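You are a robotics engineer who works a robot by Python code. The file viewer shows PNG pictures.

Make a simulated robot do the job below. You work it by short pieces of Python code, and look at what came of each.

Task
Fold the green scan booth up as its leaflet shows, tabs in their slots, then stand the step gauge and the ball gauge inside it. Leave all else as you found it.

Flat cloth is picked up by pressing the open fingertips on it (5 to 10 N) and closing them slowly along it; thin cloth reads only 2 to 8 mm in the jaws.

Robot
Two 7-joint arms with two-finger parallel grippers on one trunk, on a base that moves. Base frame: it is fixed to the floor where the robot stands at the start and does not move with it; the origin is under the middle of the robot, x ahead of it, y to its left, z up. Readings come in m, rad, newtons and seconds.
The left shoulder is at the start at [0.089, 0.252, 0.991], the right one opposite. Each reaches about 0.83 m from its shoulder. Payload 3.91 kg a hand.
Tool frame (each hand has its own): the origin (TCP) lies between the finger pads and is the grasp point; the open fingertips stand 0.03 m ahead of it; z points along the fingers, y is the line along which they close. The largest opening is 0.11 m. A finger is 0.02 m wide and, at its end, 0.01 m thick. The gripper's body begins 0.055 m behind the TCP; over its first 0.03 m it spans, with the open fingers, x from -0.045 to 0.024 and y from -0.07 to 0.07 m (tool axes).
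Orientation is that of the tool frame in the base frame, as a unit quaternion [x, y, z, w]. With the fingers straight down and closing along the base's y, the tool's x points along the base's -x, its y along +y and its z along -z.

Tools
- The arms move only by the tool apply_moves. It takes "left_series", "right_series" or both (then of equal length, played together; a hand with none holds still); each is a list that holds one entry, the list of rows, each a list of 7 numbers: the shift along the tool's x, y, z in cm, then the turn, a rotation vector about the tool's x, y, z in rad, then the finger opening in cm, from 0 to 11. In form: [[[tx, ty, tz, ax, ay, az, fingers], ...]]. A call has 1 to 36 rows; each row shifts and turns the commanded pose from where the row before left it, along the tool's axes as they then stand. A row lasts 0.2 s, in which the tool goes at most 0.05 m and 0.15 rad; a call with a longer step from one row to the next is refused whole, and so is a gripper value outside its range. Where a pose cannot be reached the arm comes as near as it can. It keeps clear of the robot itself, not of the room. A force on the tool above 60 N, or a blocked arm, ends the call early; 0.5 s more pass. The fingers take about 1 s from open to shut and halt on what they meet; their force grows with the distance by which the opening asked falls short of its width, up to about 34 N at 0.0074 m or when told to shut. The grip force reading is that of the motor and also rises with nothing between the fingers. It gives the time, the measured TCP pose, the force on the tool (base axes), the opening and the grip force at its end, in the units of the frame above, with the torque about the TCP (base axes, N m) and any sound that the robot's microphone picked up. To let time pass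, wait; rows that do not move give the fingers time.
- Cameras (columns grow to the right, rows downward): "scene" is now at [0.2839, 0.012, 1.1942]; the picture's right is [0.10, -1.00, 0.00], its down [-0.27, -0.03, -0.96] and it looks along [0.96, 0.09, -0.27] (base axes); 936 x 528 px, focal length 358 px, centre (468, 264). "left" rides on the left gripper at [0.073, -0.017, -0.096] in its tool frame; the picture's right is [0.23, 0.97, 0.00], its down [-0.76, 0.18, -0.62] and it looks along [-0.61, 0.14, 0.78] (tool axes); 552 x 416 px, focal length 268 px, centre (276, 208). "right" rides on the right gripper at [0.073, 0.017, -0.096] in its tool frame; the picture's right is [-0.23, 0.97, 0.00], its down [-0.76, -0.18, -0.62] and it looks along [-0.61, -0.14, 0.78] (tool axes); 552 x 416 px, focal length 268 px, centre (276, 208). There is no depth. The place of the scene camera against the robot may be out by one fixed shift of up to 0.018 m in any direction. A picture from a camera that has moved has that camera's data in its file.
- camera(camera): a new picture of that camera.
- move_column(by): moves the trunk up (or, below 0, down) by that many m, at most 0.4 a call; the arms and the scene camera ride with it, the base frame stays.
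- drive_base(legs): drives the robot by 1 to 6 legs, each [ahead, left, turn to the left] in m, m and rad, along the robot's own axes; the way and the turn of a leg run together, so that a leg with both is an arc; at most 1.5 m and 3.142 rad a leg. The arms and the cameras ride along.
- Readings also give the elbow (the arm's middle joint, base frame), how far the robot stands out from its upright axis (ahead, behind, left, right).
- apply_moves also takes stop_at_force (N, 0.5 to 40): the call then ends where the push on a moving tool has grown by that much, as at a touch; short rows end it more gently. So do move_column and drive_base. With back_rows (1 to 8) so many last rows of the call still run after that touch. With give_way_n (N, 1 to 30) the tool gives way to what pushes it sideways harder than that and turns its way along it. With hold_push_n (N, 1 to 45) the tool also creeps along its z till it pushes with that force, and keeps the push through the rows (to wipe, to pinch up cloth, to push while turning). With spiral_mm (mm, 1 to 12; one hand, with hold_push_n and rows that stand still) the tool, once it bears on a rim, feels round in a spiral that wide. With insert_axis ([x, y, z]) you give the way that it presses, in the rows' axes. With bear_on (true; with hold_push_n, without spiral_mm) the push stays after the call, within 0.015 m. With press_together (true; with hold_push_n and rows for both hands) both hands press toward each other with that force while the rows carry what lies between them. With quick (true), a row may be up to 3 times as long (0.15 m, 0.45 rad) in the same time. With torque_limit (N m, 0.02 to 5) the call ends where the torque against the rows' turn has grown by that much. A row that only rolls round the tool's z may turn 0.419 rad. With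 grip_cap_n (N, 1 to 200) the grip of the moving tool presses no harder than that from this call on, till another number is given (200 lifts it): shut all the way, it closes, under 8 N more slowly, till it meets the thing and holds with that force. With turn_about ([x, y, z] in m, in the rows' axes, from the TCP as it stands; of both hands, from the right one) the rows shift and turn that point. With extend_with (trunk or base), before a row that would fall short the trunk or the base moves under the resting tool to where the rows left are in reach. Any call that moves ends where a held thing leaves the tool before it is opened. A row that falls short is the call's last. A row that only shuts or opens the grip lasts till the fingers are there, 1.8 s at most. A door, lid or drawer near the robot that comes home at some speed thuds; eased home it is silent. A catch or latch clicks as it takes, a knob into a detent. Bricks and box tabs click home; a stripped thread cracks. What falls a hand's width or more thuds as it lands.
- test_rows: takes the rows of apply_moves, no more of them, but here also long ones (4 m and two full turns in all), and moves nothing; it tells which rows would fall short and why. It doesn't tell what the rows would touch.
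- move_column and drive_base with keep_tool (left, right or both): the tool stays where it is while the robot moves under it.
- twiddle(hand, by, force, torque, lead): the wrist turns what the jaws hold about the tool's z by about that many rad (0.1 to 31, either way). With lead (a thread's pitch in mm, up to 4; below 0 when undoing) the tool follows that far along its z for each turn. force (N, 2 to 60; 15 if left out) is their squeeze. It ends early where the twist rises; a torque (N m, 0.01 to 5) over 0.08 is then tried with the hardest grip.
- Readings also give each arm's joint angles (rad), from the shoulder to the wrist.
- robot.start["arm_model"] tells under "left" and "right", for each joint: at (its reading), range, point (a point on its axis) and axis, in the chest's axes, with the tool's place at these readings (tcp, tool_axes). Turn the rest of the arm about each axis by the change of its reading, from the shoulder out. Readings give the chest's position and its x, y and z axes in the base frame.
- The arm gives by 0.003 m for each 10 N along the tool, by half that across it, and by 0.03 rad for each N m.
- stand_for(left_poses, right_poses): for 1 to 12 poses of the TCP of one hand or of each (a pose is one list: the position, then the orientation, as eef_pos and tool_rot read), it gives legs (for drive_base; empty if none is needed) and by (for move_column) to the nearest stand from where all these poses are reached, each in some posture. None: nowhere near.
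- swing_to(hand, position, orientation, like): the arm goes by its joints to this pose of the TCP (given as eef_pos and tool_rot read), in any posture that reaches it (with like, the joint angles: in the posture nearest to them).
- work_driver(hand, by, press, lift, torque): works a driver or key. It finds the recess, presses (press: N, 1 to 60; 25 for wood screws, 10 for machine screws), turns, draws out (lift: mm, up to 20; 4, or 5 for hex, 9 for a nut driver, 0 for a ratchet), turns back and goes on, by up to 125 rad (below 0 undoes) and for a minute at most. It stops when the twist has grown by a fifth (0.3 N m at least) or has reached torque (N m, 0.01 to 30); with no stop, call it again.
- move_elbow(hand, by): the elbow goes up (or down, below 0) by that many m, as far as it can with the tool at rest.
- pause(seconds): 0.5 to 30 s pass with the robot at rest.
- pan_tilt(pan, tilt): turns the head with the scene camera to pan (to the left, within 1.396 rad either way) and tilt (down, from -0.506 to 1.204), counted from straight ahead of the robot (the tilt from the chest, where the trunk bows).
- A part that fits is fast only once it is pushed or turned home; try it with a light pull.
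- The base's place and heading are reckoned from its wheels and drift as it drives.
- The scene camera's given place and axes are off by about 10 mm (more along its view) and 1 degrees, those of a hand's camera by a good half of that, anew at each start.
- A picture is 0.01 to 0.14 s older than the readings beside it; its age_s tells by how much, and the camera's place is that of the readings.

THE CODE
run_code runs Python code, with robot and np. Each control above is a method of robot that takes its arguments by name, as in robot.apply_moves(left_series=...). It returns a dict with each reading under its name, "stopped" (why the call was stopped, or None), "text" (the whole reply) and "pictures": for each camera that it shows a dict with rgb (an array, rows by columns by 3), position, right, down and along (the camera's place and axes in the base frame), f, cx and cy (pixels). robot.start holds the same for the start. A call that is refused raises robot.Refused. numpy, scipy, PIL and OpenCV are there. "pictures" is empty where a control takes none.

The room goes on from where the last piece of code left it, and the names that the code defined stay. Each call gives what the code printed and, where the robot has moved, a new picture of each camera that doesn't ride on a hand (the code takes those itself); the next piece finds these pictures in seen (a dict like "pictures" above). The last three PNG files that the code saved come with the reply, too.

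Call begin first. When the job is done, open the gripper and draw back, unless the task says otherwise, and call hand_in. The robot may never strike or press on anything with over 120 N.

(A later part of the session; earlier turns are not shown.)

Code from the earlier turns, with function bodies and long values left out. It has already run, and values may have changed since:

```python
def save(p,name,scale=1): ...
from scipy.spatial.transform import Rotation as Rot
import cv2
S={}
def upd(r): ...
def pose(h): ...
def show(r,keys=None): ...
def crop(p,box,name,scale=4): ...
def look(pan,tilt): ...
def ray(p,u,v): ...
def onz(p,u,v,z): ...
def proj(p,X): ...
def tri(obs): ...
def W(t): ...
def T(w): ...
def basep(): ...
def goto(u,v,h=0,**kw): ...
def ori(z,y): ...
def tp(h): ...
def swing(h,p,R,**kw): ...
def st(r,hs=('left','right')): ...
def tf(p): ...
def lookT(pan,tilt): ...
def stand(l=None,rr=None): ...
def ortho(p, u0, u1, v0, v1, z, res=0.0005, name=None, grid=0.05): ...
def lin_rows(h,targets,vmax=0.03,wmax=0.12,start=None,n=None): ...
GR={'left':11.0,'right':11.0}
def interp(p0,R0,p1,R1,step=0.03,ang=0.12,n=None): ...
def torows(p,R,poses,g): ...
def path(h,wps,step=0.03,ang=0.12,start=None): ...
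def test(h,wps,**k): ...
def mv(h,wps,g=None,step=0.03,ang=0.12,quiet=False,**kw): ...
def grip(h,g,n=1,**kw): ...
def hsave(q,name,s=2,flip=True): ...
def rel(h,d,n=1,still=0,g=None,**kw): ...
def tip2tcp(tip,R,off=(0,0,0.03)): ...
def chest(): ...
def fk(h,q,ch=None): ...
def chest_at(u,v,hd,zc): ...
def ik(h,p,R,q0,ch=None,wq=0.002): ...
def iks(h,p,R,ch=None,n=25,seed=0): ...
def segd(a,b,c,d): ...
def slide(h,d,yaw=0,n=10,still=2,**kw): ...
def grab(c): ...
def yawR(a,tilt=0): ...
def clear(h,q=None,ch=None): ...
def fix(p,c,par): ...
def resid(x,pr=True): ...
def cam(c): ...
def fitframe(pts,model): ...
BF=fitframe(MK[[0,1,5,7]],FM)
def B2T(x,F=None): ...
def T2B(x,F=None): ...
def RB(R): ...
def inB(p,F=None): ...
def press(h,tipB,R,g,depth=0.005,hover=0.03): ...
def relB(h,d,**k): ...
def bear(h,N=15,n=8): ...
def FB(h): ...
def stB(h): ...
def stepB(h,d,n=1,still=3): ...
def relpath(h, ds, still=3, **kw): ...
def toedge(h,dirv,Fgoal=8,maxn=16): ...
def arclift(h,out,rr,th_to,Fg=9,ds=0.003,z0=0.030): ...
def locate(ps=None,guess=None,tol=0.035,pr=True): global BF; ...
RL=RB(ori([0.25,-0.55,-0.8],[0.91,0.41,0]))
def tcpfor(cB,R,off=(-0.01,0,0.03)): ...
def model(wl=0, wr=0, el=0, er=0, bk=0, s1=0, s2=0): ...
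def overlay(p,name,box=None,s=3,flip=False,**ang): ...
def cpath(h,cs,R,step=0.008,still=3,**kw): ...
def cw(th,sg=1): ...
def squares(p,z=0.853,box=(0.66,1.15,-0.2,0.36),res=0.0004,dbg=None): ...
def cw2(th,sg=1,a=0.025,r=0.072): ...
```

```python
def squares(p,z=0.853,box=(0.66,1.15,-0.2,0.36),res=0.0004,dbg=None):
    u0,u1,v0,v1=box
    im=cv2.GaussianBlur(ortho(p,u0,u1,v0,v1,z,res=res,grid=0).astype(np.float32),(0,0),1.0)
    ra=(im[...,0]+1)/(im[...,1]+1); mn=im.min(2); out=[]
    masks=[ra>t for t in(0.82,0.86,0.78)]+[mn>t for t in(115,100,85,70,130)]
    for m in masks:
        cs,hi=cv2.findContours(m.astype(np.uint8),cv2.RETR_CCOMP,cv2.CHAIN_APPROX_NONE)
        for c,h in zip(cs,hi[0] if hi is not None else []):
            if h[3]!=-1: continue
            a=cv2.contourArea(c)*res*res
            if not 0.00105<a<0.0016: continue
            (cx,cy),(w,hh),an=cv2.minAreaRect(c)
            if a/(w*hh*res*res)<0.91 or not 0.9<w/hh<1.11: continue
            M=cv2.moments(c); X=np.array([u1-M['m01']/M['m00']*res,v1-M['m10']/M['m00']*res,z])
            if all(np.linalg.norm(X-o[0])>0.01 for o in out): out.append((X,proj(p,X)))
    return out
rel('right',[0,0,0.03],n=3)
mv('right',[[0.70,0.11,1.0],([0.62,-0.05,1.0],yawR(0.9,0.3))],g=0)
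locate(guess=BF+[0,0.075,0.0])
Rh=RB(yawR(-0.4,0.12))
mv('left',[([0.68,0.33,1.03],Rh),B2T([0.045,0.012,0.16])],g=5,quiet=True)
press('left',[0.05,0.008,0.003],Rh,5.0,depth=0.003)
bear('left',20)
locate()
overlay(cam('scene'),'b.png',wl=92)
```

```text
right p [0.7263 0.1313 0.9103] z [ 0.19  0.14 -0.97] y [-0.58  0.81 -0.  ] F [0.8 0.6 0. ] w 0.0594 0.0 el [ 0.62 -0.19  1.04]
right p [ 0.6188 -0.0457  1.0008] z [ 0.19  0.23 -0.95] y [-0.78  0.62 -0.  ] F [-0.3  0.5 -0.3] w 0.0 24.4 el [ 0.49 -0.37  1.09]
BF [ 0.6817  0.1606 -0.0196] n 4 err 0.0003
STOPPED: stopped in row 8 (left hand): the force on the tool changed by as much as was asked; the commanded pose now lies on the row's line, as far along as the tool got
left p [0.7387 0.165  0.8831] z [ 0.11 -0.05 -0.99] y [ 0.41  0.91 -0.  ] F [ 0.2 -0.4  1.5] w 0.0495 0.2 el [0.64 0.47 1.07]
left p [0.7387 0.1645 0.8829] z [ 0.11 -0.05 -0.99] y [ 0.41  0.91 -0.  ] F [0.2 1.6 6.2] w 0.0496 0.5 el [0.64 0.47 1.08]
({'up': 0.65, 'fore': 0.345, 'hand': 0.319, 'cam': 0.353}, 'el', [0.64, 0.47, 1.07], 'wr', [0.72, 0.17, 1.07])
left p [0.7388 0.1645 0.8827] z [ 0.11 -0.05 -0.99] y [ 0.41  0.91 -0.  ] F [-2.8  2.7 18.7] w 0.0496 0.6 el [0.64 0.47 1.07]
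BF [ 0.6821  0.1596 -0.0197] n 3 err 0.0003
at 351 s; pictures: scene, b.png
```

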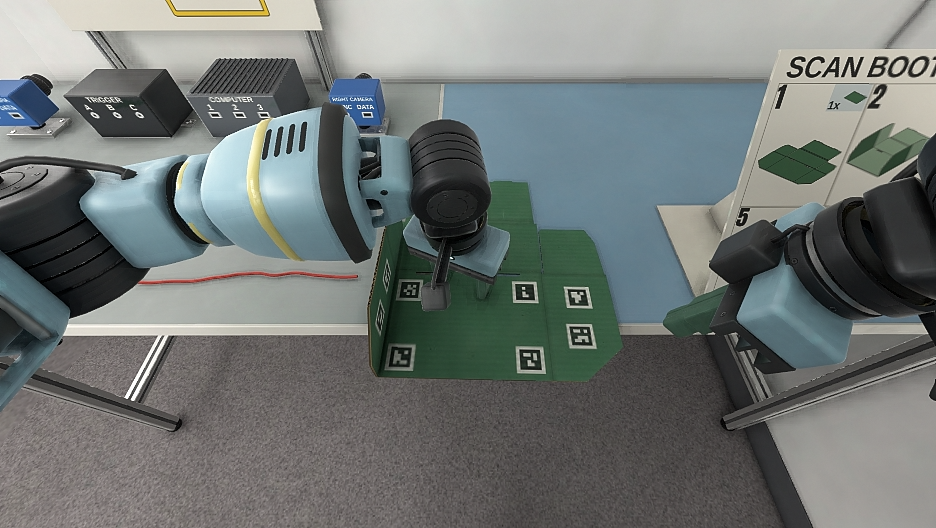

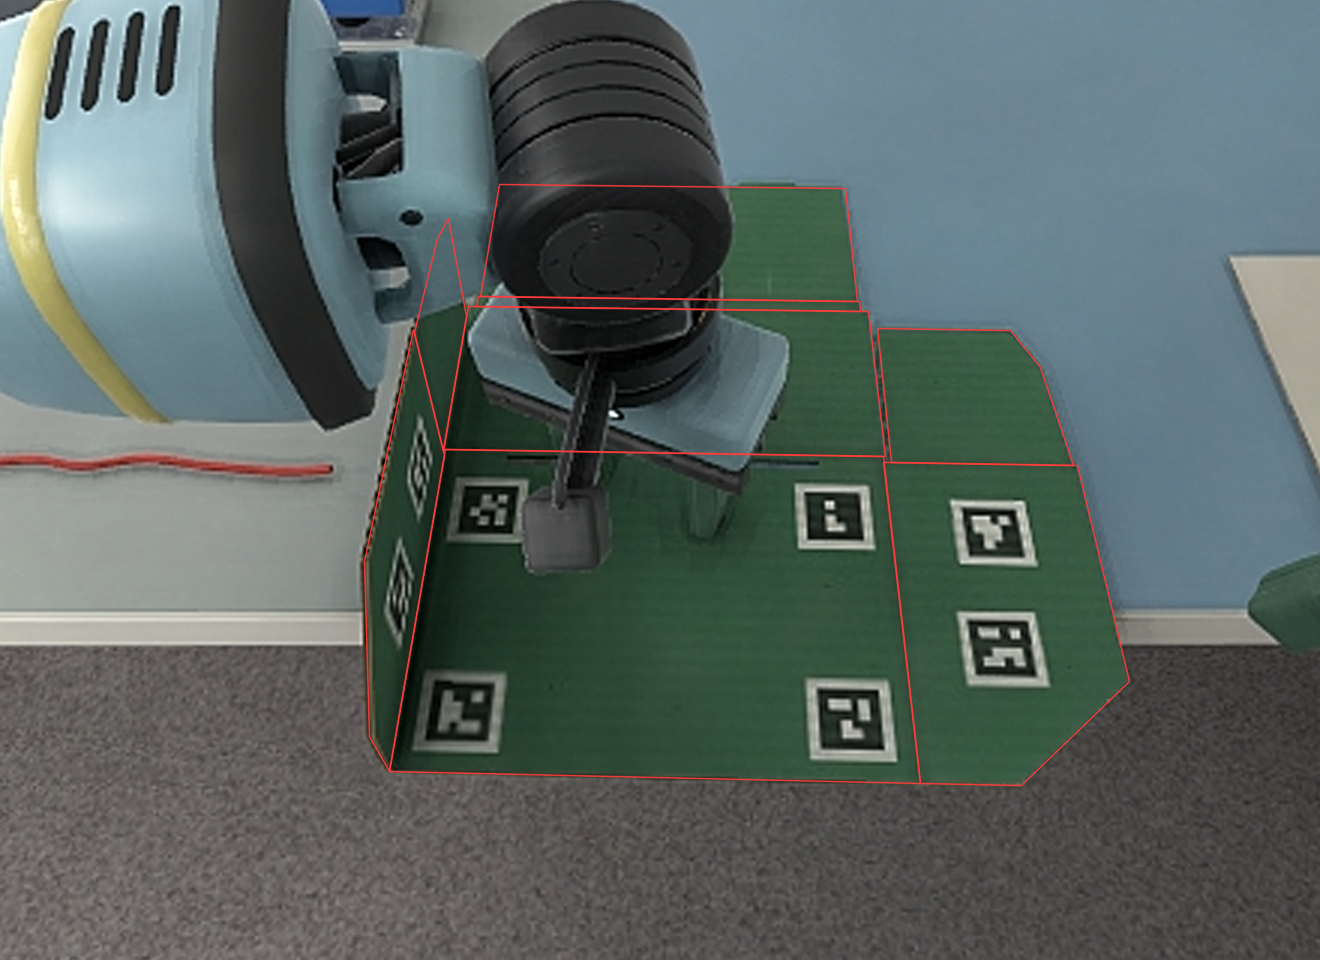

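```python
RR=RB(ori([0.25,0.55,-0.8],[-0.91,0.41,0]))
c0=np.array([-0.028,-0.204,-0.017])
test('right',[(tcpfor(c0+[-0.01,-0.03,0.08],RR),RR),tcpfor(c0,RR),tcpfor([-0.028,-0.15,0.06],RR),tcpfor([0.025,-0.06,0.06],RR)])
mv('right',[(tcpfor(c0+[-0.01,-0.03,0.08],RR),RR),tcpfor(c0+[-0.005,-0.015,0.02],RR)],g=0); print(clear('right'))
mv('right',[tcpfor(c0,RR)],step=0.005); print(clear('right'))
hsave(cam('right'),'a.png')
for ths in([0,5,10],[15,20,25,30],[35,40,45,50]):
    r=cpath('right',[cw(t,-1) for t in ths],RR)
    if r['stopped'] or np.linalg.norm(FB('right'))>10: break
stB('left')
overlay(cam('scene'),'b.png',wl=92,wr=50)
```

```text
every row is in reach
right p [ 0.6334 -0.0836  0.8704] z [ 0.26  0.54 -0.8 ] y [-0.9   0.43 -0.  ] F [0.3 0.1 0.5] w 0.0 24.0 el [ 0.39 -0.41  1.09]
({'up': 0.395, 'fore': 0.191, 'hand': 0.1, 'cam': 0.143}, 'el', [0.39, -0.41, 1.09], 'wr', [0.58, -0.19, 1.02])
right p [ 0.6396 -0.0665  0.8518] z [ 0.26  0.54 -0.8 ] y [-0.9   0.43 -0.  ] F [-0.2 -0.6  1. ] w 0.0 23.3 el [ 0.4  -0.4   1.07]
({'up': 0.37, 'fore': 0.174, 'hand': 0.102, 'cam': 0.13}, 'el', [0.4, -0.41, 1.07], 'wr', [0.59, -0.17, 1.0])
right c [-0.0276 -0.187  -0.0013] F [-0.5 -0.6  0. ]
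right c [-0.0196 -0.1764  0.0281] F [-2.3 -2.2 -1.2]
right c [ 0.0021 -0.154   0.0542] F [-0.7 -1.3 -1.9]
left B [0.0568 0.0062 0.0336] F [ 1.2  2.2 20.2]
at 362 s; pictures: scene, a.png, b.png
```

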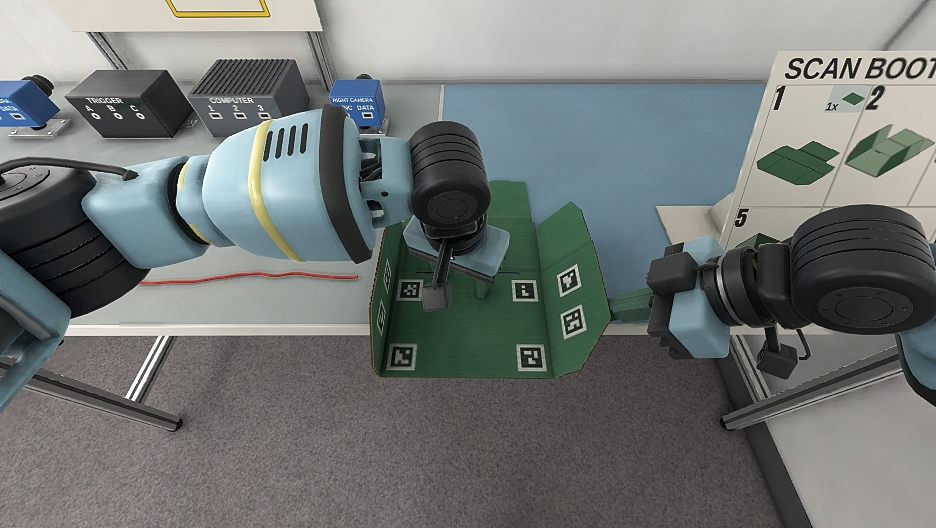

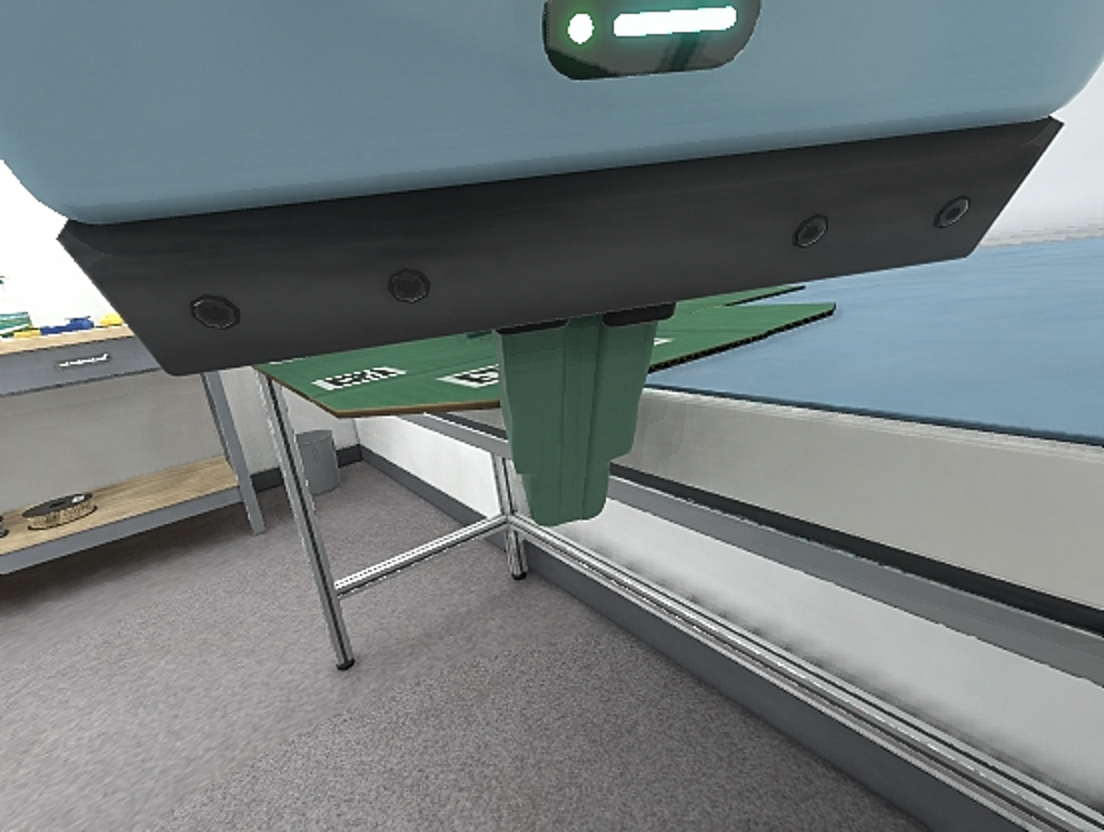

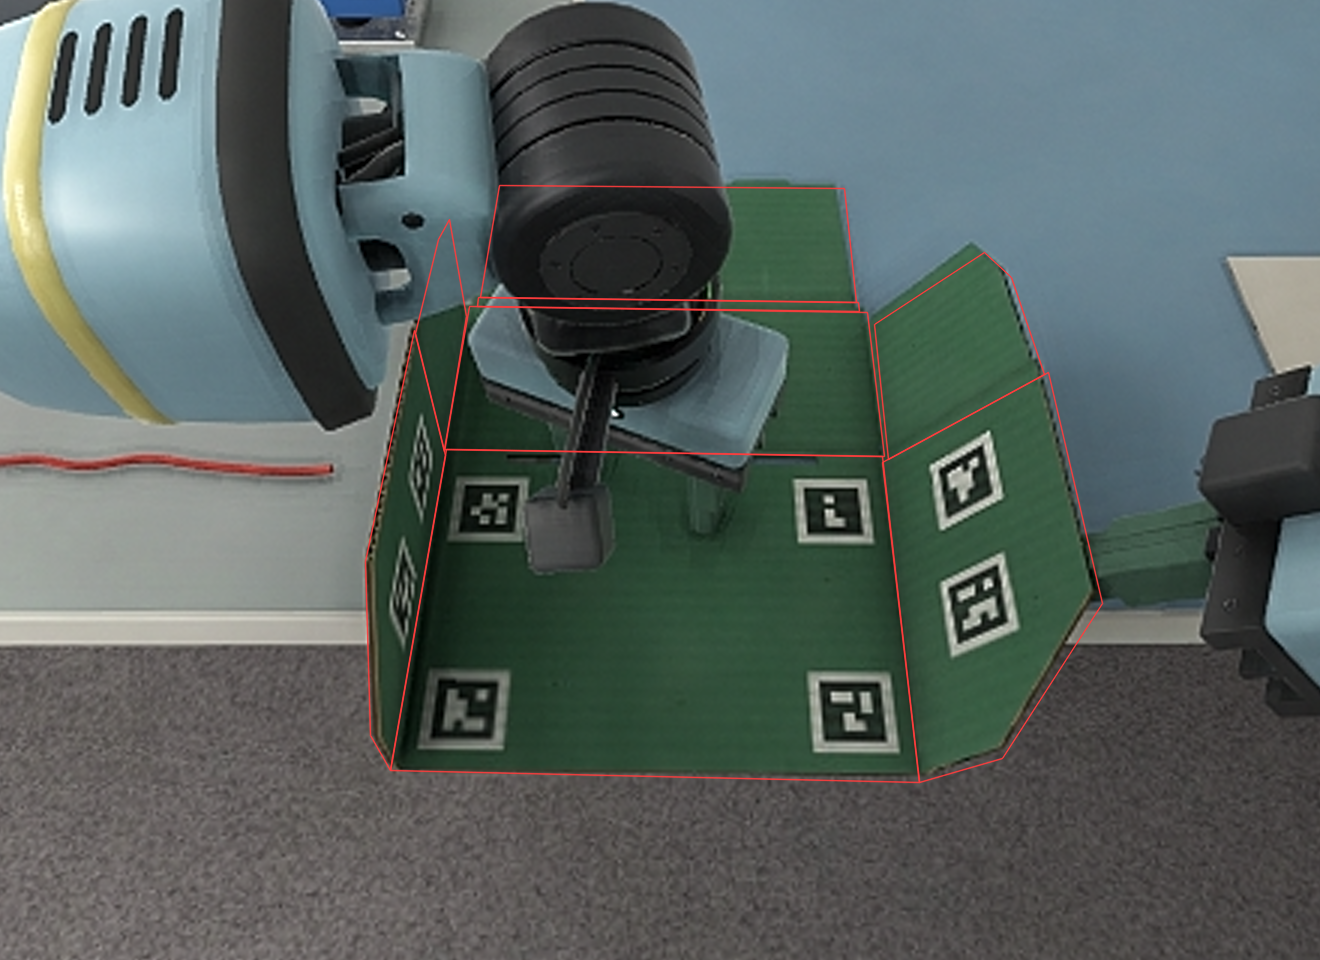

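```python
locate()
for ths in([55,60,65,70],):
    cpath('right',[cw(t,-1) for t in ths],RR)
for ths in([80,90,100],[105,110],[115,120],[125,130]):
    r=cpath('right',[cw2(t,-1) for t in ths],RR)
    if r['stopped'] or np.linalg.norm(FB('right'))>7: break
stB('left')
overlay(cam('scene'),'a.png',wl=92,wr=130)
cpath('right',[cw2(t,-1) for t in(110,100,90,80,70)],RR)
locate()
overlay(cam('scene'),'b.png',wl=92,wr=90)
```

```text
BF [ 0.6839  0.1586 -0.0048] n 3 err 0.0003
right c [ 0.0201 -0.1354  0.0687] F [-1.2 -1.8 -0.6]
right c [ 0.0238 -0.0978  0.0767] F [-1.  -2.1 -1.6]
right c [ 0.0258 -0.085   0.0715] F [-0.8 -3.  -0.6]
right c [ 0.0249 -0.0754  0.0657] F [-1.1 -2.4  0.5]
right c [ 0.0258 -0.0614  0.0599] F [ 0.6 -3.2  0.3]
left B [0.0552 0.0063 0.0336] F [ 0.6  2.5 18.9]
right c [ 0.023  -0.1355  0.0684] F [ 0.8  0.1 -0.2]
BF [ 0.6837  0.1587 -0.0068] n 3 err 0.0003
at 372 s; pictures: scene, a.png, b.png
```

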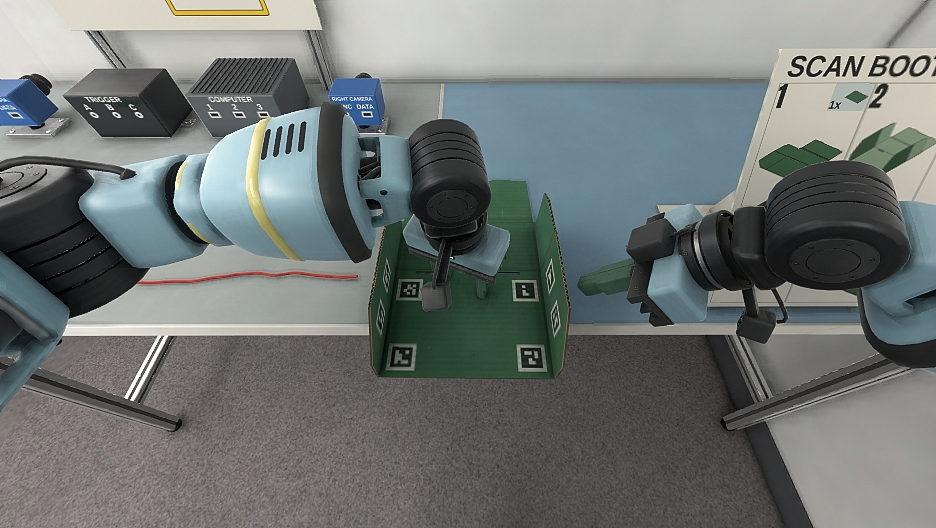

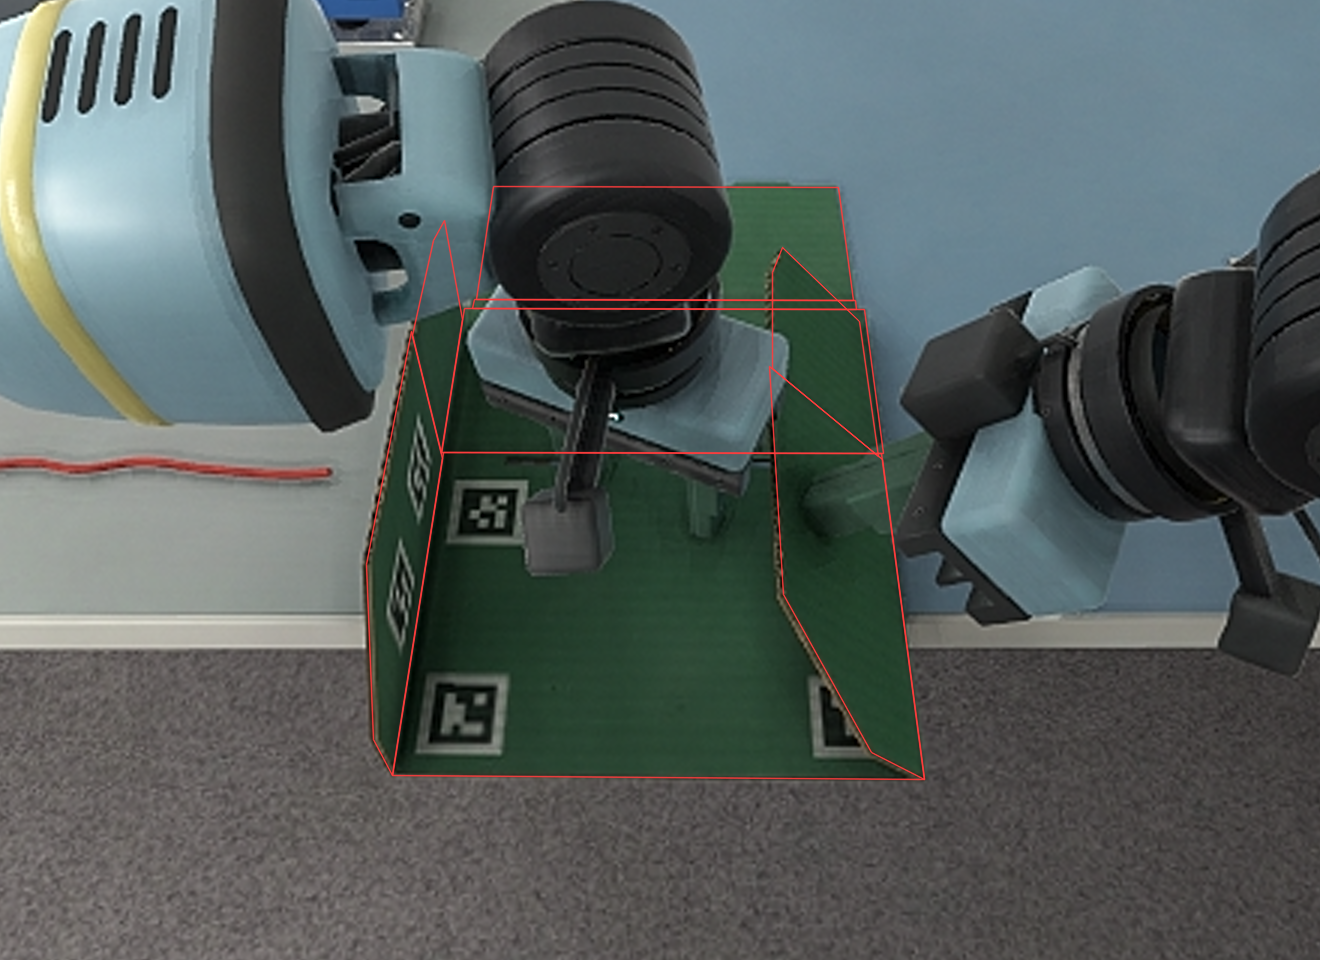

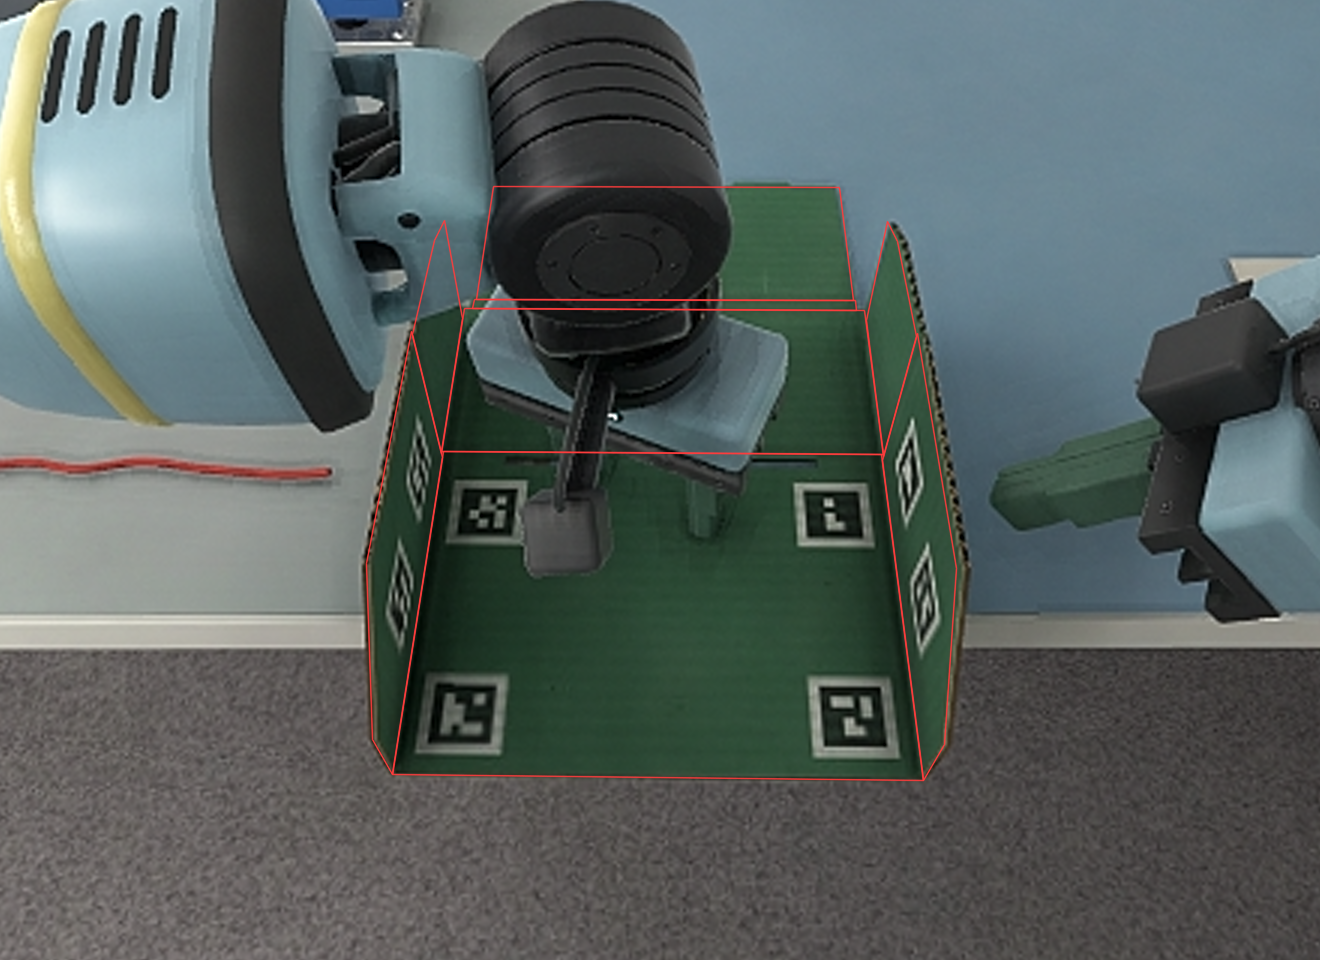

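```python
def boxpts(x0,x1,y0,y1,z0,z1,d=0.01):
    g=np.meshgrid(*[np.linspace(a,b,max(2,int(np.ceil((b-a)/d))+1)) for a,b in((x0,x1),(y0,y1),(z0,z1))]); return np.stack([k.ravel() for k in g],1)
def handpts(h,g,fingers=True):
    s=1 if h=='right' else -1
    P=[boxpts(-0.045,0.024,-0.07,0.07,-0.085,-0.055),boxpts(-0.03,0.03,-0.065,0.065,-0.115,-0.085),boxpts(0.06,0.098,s*0.017-0.02,s*0.017+0.02,-0.125,-0.085)]
    t=np.linspace(0,2*np.pi,20)
    for z,r in((-0.12,0.045),(-0.14,0.047),(-0.16,0.055),(-0.19,0.065),(-0.22,0.058)): P.append(np.c_[r*np.cos(t),r*np.sin(t),np.full(20,z)])
    if fingers:
        for k in(1,-1):
            a,b=sorted([k*g/200,k*(g/200+0.01)]); P.append(boxpts(-0.01,0.01,a,b,0,0.03))
            a,b=sorted([k*g/200,k*(g/200+0.016)]); P.append(boxpts(-0.011,0.011,a,b,-0.055,0))
    return np.vstack(P)
from scipy.spatial import cKDTree
def HP(h,p,R,g,fingers=True): return R.apply(handpts(h,g,fingers))+p
def panelpts(names=None,**ang):
    out=[]
    for n,poly in model(**ang).items():
        if names and n not in names: continue
        c=poly.mean(0)
        for i in range(len(poly)):
            a,b=poly[i],poly[(i+1)%len(poly)]
            for s in np.linspace(0,1,10):
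                out.append(c+(a+(b-a)*np.linspace(0,1,40)[:,None]-c)*s)
    return B2T(np.vstack(out))
def dmin(A,B): return round(float(cKDTree(A).query(B)[0].min()),4)
def earpose(e,sg,R,r=0.06,z=0.025,gap=0):
    t=np.radians(e); d=np.array([np.cos(t),-sg*np.sin(t),0]); n=np.array([-np.sin(t),-sg*np.cos(t),0])
    nt=R.inv().apply(Rot.from_euler('z',BF[2]).apply(n)); hh=0.01*(abs(nt[0])+abs(nt[1]))-0.001
    c=np.array([0.0805,sg*0.1075,z])+r*d-(hh+0.003+gap)*n
    return B2T(c)-R.apply([0,0,0.03])
Rp=RB(ori([-0.10,0.12,-1],[-1,0.3,0]))
Rh=RB(ori([0.55,-0.05,-0.83],[0.1,1,0])); ph=B2T([0.015,0.02,0.003])-Rh.apply([0.01,0,0.03])
A=HP('left',ph,Rh,4)
print('holder-walls',dmin(A,panelpts(['wallL','wallR','earL','earR'],wl=92,wr=88,er=130)))
for e in(0,45,90,130):
    pp=earpose(e,-1,Rp); print(e,dmin(A,HP('right',pp,Rp,0)),dmin(HP('right',pp,Rp,0,False),panelpts(wl=92,wr=88,er=e)))
    q,err=ik('right',pp,Rp,np.array(S['right_joint angles'])); print(np.round(q,2),round(err,4),clear('right',q))
```

```text
holder-walls 0.009
0 0.0918 0.022
[ 1.74  0.45 -1.28  1.36  1.44 -1.65 -0.39] 0.0 ({'up': 0.178, 'fore': 0.107, 'hand': 0.165, 'cam': 0.112}, 'el', [0.63, -0.21, 1.07], 'wr', [0.84, 0.01, 1.09])
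45 0.0719 0.019
[ 1.75  0.35 -1.3   1.34  1.43 -1.64 -0.32] 0.0 ({'up': 0.169, 'fore': 0.128, 'hand': 0.211, 'cam': 0.157}, 'el', [0.63, -0.18, 1.07], 'wr', [0.84, 0.06, 1.09])
90 0.0281 0.016
[ 1.73  0.35 -1.32  1.49  1.43 -1.63 -0.17] 0.0 ({'up': 0.168, 'fore': 0.143, 'hand': 0.243, 'cam': 0.188}, 'el', [0.63, -0.17, 1.06], 'wr', [0.8, 0.08, 1.09])
130 0.003 0.0133
[ 1.71  0.41 -1.33  1.68  1.43 -1.63 -0.05] 0.0 ({'up': 0.172, 'fore': 0.149, 'hand': 0.248, 'cam': 0.194}, 'el', [0.63, -0.2, 1.06], 'wr', [0.76, 0.08, 1.09])
at 372 s; pictures: none, as the robot has not moved
```

```python
for tz in(0.72,0.8):
  Rh=RB(ori([tz,-0.05,-np.sqrt(1-tz*tz)],[0.07,1,0])); ph=B2T([0.015,0.015,0.003])-Rh.apply([0.01,0,0.03])
  A=HP('left',ph,Rh,5)
  print('holder-walls',dmin(A,panelpts(['wallL','wallR','earL','earR'],wl=92,wr=88,er=130)),A[:,2].min())
  q,err=ik('left',ph,Rh,np.array(S['left_joint angles'])); print(np.round(q,2),round(err,4),clear('left',q))
  for Rp in[RB(ori([-0.10,0.12,-1],[-1,0.3,0])),RB(ori([-0.15,0.15,-1],[-1,-0.4,0]))]:
    for e in(90,130):
        pp=earpose(e,-1,Rp); print(e,dmin(A,HP('right',pp,Rp,0)),dmin(HP('right',pp,Rp,0,False),panelpts(wl=92,wr=88,er=e)))
test('left',[B2T([0.0,0.015,0.10]),(ph+[-0.03,0,0.04],Rh),ph])
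```

```text
holder-walls 0.0151 0.8529903322479185
[ 1.62  0.3  -1.69  2.18  0.33 -1.77  1.72] 0.0 ({'up': 0.66, 'fore': 0.403, 'hand': 0.331, 'cam': 0.353}, 'el', [0.62, 0.49, 1.02], 'wr', [0.55, 0.19, 1.01])
90 0.0457 0.016
130 0.0145 0.0133
90 0.0446 0.0129
130 0.0136 0.012
holder-walls 0.0154 0.8513327115886934
[ 1.6   0.29 -1.76  2.19  0.16 -1.81  1.75] 0.0 ({'up': 0.655, 'fore': 0.406, 'hand': 0.331, 'cam': 0.352}, 'el', [0.62, 0.48, 1.01], 'wr', [0.53, 0.19, 0.99])
90 0.0579 0.016
130 0.0252 0.0133
90 0.0567 0.0129
130 0.0254 0.012
every row is in reach
at 372 s; pictures: scene
```

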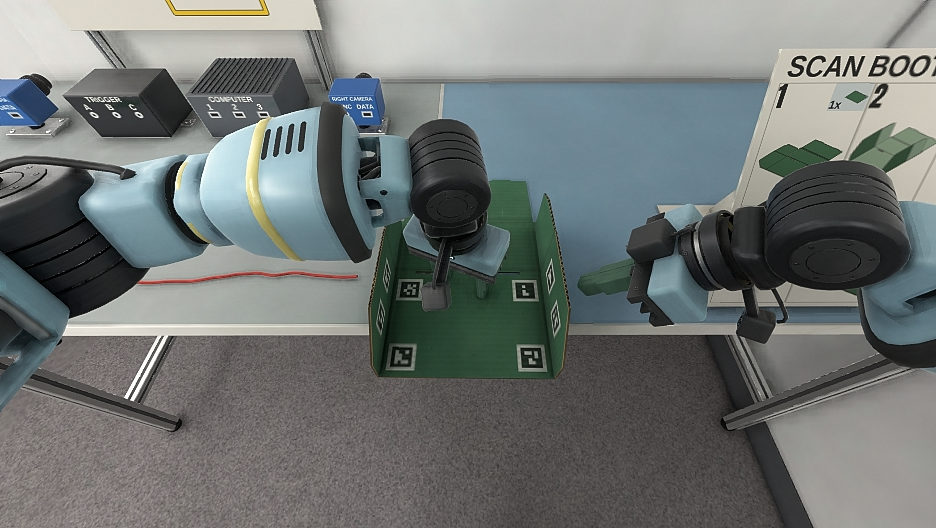

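```python
def bear(h,N=15,n=8,down=True):
    kw={}
    if down: kw['insert_axis']=[float(v) for v in tp(h)[1].inv().apply([0,0,-1])]
    r=upd(robot.apply_moves(**{h+'_series':[[[0,0,0,0,0,0,GR[h]]]*n]},hold_push_n=N,bear_on=True,**kw)); st(r,h); return r
mv('right',[tp('right')[0]+[0,-0.03,0.06]],quiet=True)
rel('left',[0,0,0.03],n=3)
Rh=RB(ori([0.76,-0.05,-0.65],[0.07,1,0]))
mv('left',[(B2T([0.02,0.01,0.12]),RB(yawR(-0.07,0.12))),(B2T([0.0,0.012,0.11]),Rh)],quiet=True)
press('left',[0.017,0.012,0.003],Rh,5.0,depth=0.002)
try: bear('left',18)
except Exception as e: print(e)
locate([cam('scene'),cam('left')])
overlay(cam('scene'),'a.png',wl=92,wr=88); hsave(cam('left'),'b.png')
```

```text
left p [0.7389 0.1635 0.9047] z [ 0.11 -0.05 -0.99] y [ 0.41  0.91 -0.  ] F [0.3 0.1 0.4] w 0.0495 0.1 el [0.64 0.47 1.08]
STOPPED: stopped in row 7 (left hand): the force on the tool changed by as much as was asked; the commanded pose now lies on the row's line, as far along as the tool got
left p [0.684  0.1708 0.8813] z [ 0.76 -0.05 -0.65] y [0.08 1.   0.01] F [ 0.4 -0.   0.6] w 0.0495 0.1 el [0.64 0.47 1.07]
left p [0.684  0.1704 0.8809] z [ 0.76 -0.06 -0.65] y [0.08 1.   0.  ] F [-1.2 -0.1  4. ] w 0.0495 0.1 el [0.64 0.47 1.07]
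({'up': 0.643, 'fore': 0.4, 'hand': 0.327, 'cam': 0.348}, 'el', [0.64, 0.47, 1.07], 'wr', [0.54, 0.18, 1.0])
left p [0.6855 0.1724 0.8799] z [ 0.77 -0.06 -0.64] y [0.07 1.   0.  ] F [-0.4  0.5 17.1] w 0.0495 0.0 el [0.64 0.47 1.07]
BF [ 0.6832  0.159  -0.0078] n 3 err 0.0005
at 383 s; pictures: scene, a.png, b.png
```

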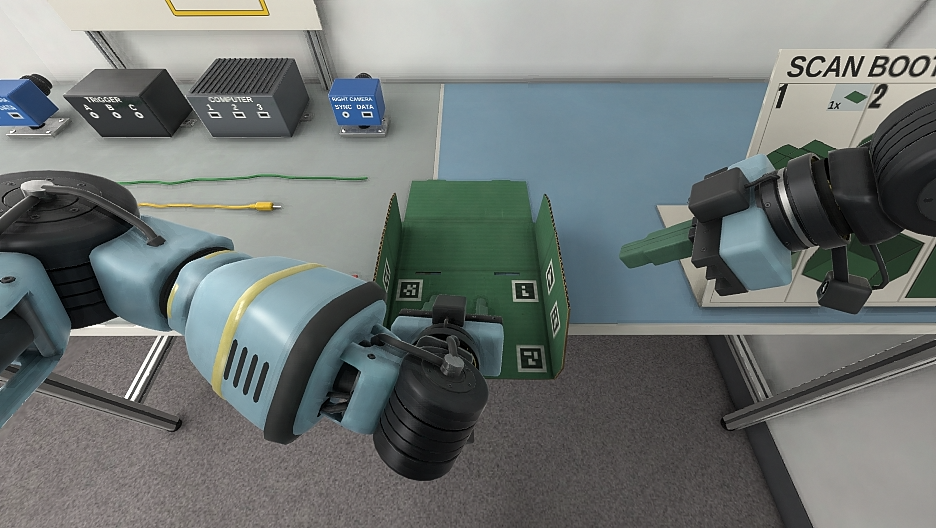

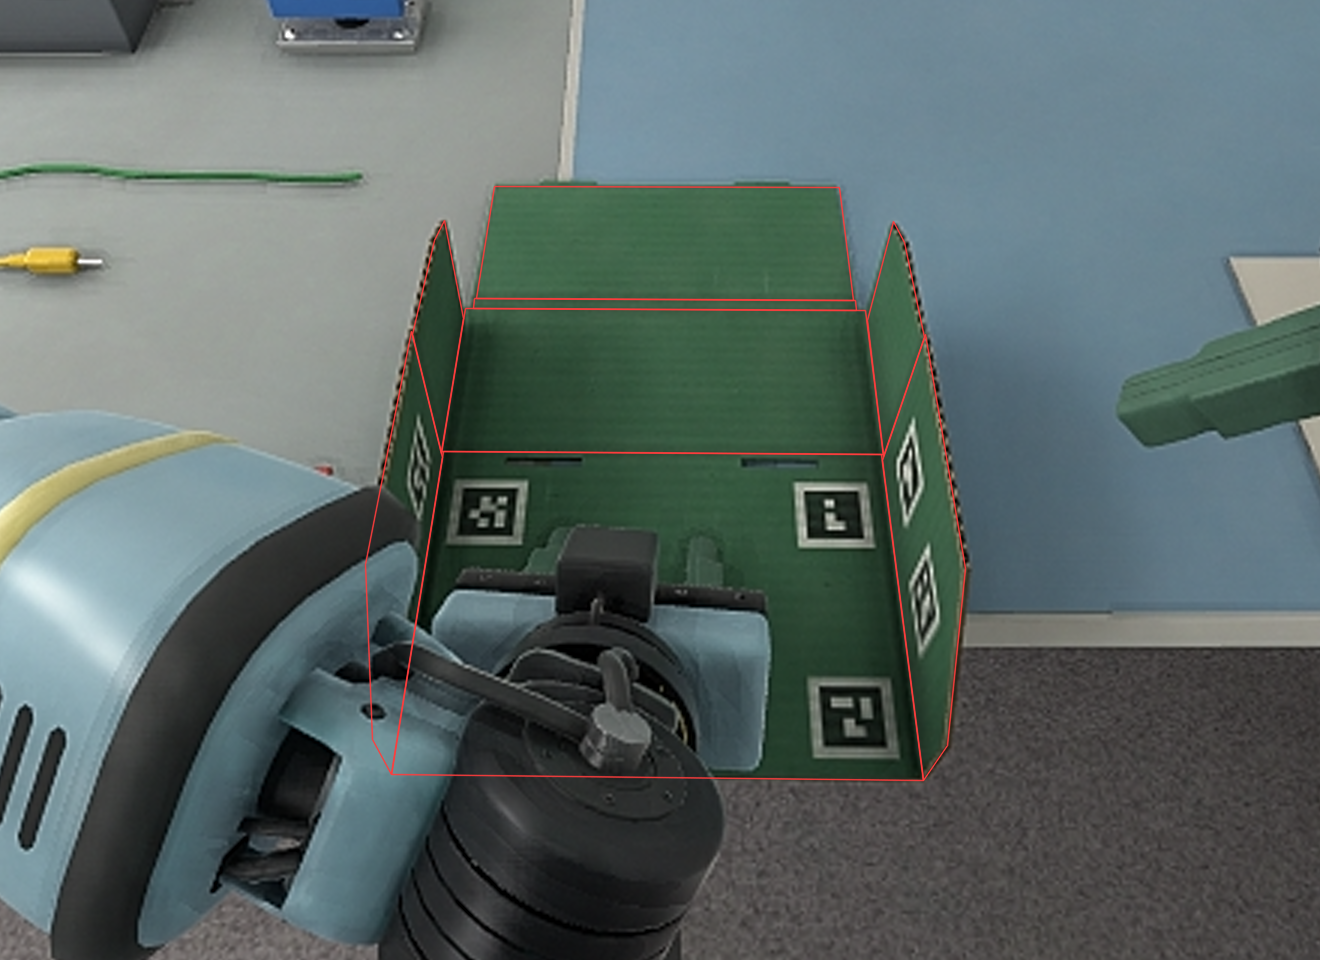

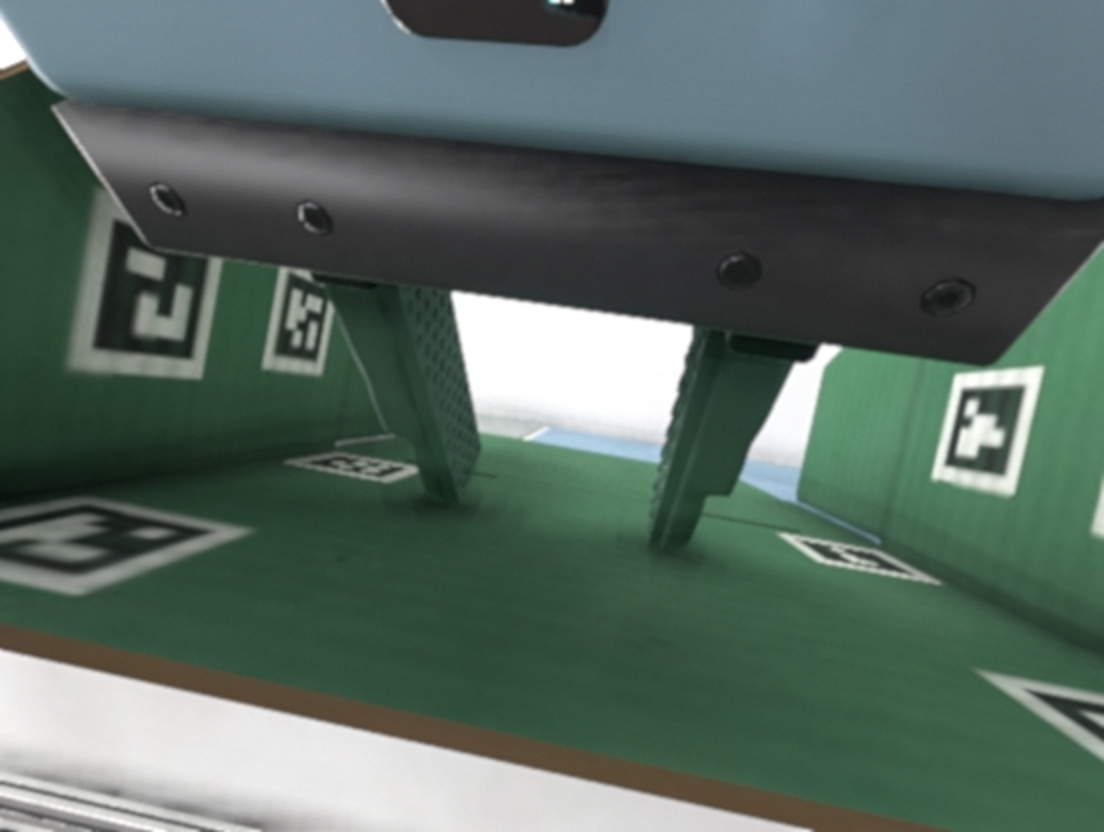

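```python
Rp=RB(ori([-0.10,0.12,-1],[-1,0.45,0]))
def ppath(h,ps,R,step=0.008,still=3,**kw):
    p,R0=tp(h); poses=path(h,[(c,R) for c in ps],step=step); assert len(poses)+still<=36,len(poses)
    poses+=[poses[-1]]*still
    r=upd(robot.apply_moves(**{h+'_series':[torows(p,R0,poses,GR[h])]},**kw))
    if r['stopped']: print(r['stopped'])
    for k in r:
        if 'sound' in k or 'heard' in k: print(k,r[k])
    stB(h); return r
p0=earpose(0,-1,Rp,gap=0.012)
test('right',[(p0+[-0.02,0,0.08],Rp),p0,earpose(60,-1,Rp),earpose(130,-1,Rp)])
mv('right',[(p0+[-0.05,0,0.10],Rp),p0+[0,0,0.06]],g=0); print(clear('right'))
mv('right',[p0],step=0.015); print(clear('right'))
for es in([0,10,20,30],[40,50,60],[70,80,90]):
    r=ppath('right',[earpose(e,-1,Rp) for e in es],Rp)
    if r['stopped'] or np.linalg.norm(FB('right'))>7: break
stB('left')
overlay(cam('scene'),'a.png',wl=92,wr=90,er=es[-1]); hsave(cam('left'),'b.png')
```

```text
every row is in reach
right p [0.8256 0.0187 0.9671] z [-0.1   0.13 -0.99] y [-0.91  0.4   0.14] F [ 0.3 -0.7 -0.8] w 0.0 24.0 el [ 0.63 -0.22  1.1 ]
({'up': 0.193, 'fore': 0.12, 'hand': 0.157, 'cam': 0.11}, 'el', [0.63, -0.22, 1.1], 'wr', [0.84, -0.0, 1.15])
right p [0.8257 0.0196 0.9035] z [-0.09  0.12 -0.99] y [-0.91  0.4   0.14] F [-0.6 -0.1  0.1] w 0.0 23.8 el [ 0.62 -0.22  1.07]
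({'up': 0.183, 'fore': 0.101, 'hand': 0.152, 'cam': 0.103}, 'el', [0.62, -0.22, 1.07], 'wr', [0.84, -0.0, 1.09])
right B [ 0.1427 -0.0959  0.0555] F [ 0.2 -3.5  0.1]
right B [ 0.1275 -0.0642  0.055 ] F [ 0.8 -1.1  0.5]
right B [ 0.097  -0.0501  0.053 ] F [ 2.2 -0.5 -0.4]
left B [0.0005 0.0119 0.0293] F [-0.1  0.2 17. ]
at 393 s; pictures: scene, a.png, b.png
```

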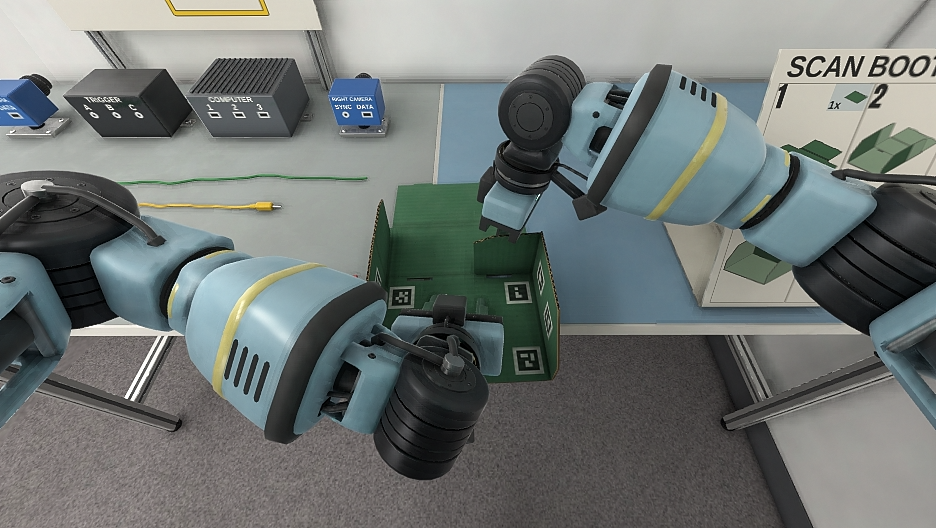

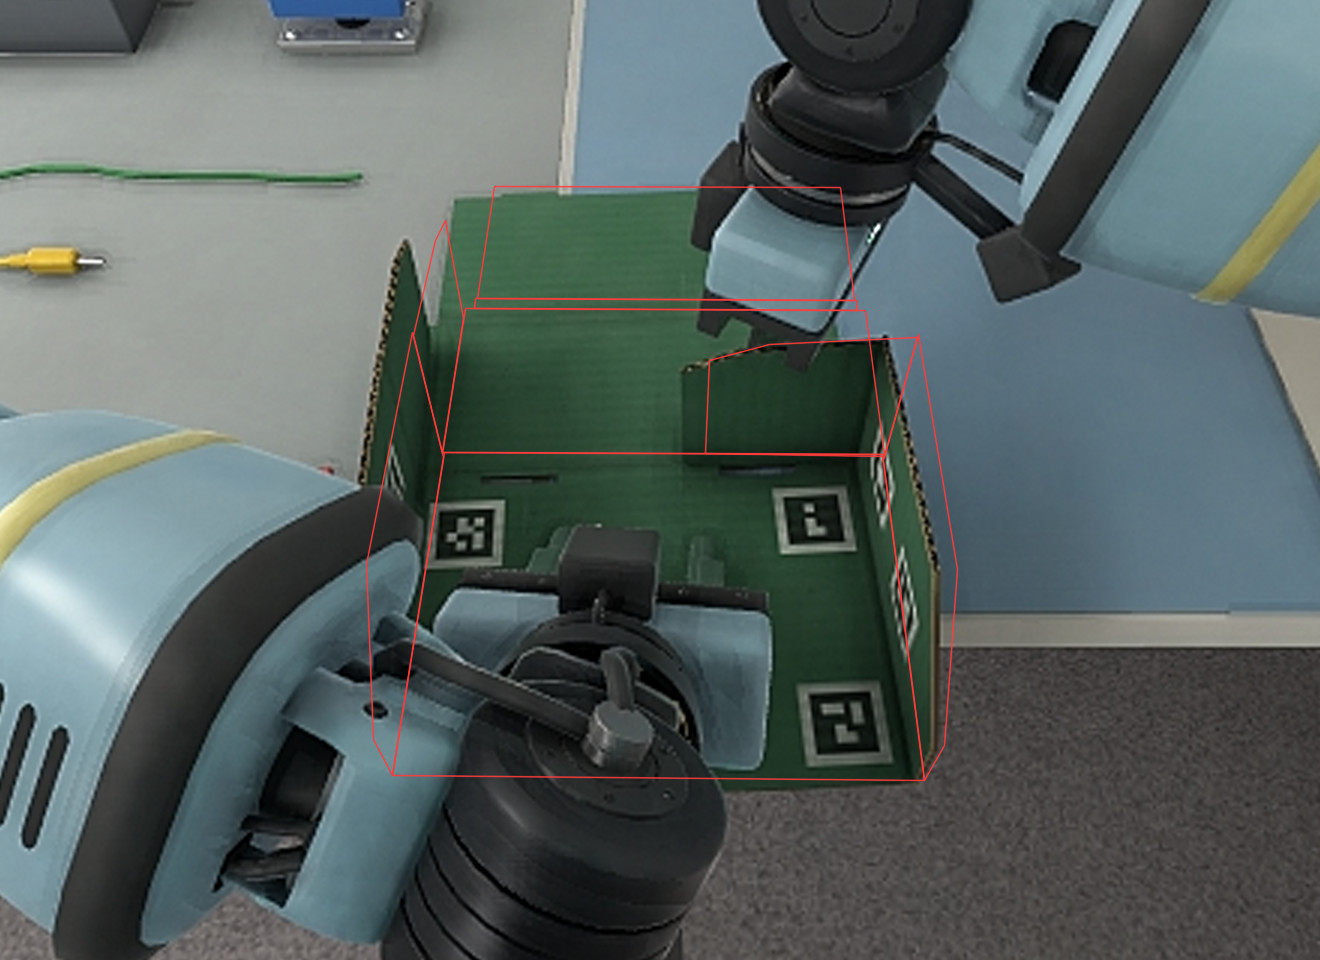

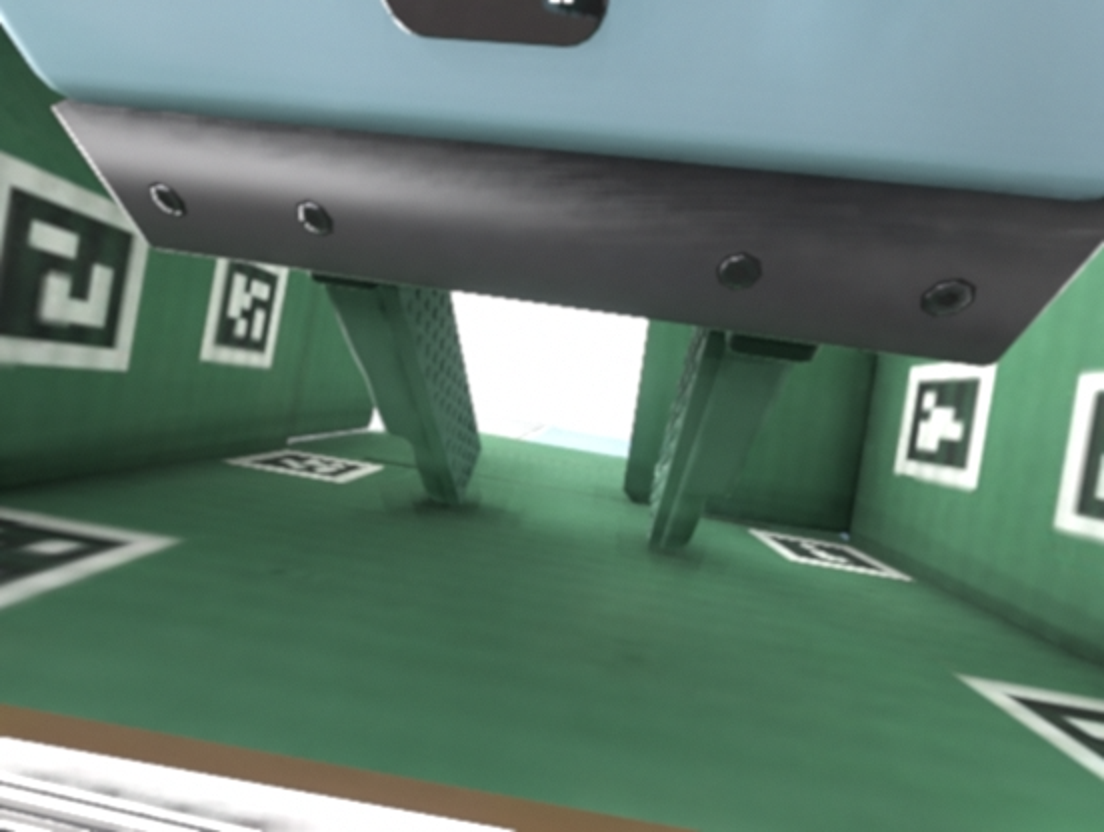

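```python
ppath('right',[earpose(e,-1,Rp) for e in(75,60,45)],Rp)
locate()
rel('left',[0,0,0.015],n=3)
Rh=RB(ori([0.76,-0.05,-0.65],[0.07,1,0]))
press('left',[0.022,0.022,0.003],Rh,5.0,depth=0.002,hover=0.012)
bear('left',28)
locate()
overlay(cam('scene'),'a.png',wl=92,wr=88,er=58)
print(dmin(HP('left',*tp('left'),5),panelpts(['wallL','wallR','earR'],wl=92,wr=90,er=130)),dmin(HP('left',*tp('left'),5),HP('right',earpose(130,-1,Rp),Rp,0)))
```

```text
right B [ 0.1342 -0.0796  0.0547] F [-0.8  0.   0.2]
BF [0.6761 0.1658 0.0502] n 3 err 0.0002
left p [0.6841 0.1711 0.8856] z [ 0.76 -0.05 -0.65] y [0.08 1.   0.01] F [-0.2  0.7  0. ] w 0.0496 0.0 el [0.64 0.47 1.06]
STOPPED: stopped in row 6 (left hand): the force on the tool changed by as much as was asked; the commanded pose now lies on the row's line, as far along as the tool got
left p [0.6804 0.189  0.8811] z [ 0.76 -0.01 -0.65] y [0.01 1.   0.  ] F [0.5 0.2 0.6] w 0.0496 0.0 el [0.64 0.48 1.06]
left p [0.6793 0.1899 0.8798] z [ 0.77 -0.01 -0.64] y [ 0.01  1.   -0.  ] F [ 0.1 -0.6  6. ] w 0.0496 0.1 el [0.63 0.48 1.06]
({'up': 0.654, 'fore': 0.411, 'hand': 0.345, 'cam': 0.359}, 'el', [0.63, 0.48, 1.06], 'wr', [0.53, 0.19, 1.0])
left p [0.6803 0.1881 0.8791] z [ 0.78 -0.01 -0.62] y [ 0.01  1.   -0.  ] F [ 0.1 -0.9 28.4] w 0.0495 0.1 el [0.63 0.48 1.06]
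BF [0.6763 0.166  0.05  ] n 3 err 0.0005
0.0093 0.0171
at 402 s; pictures: scene, a.png
```

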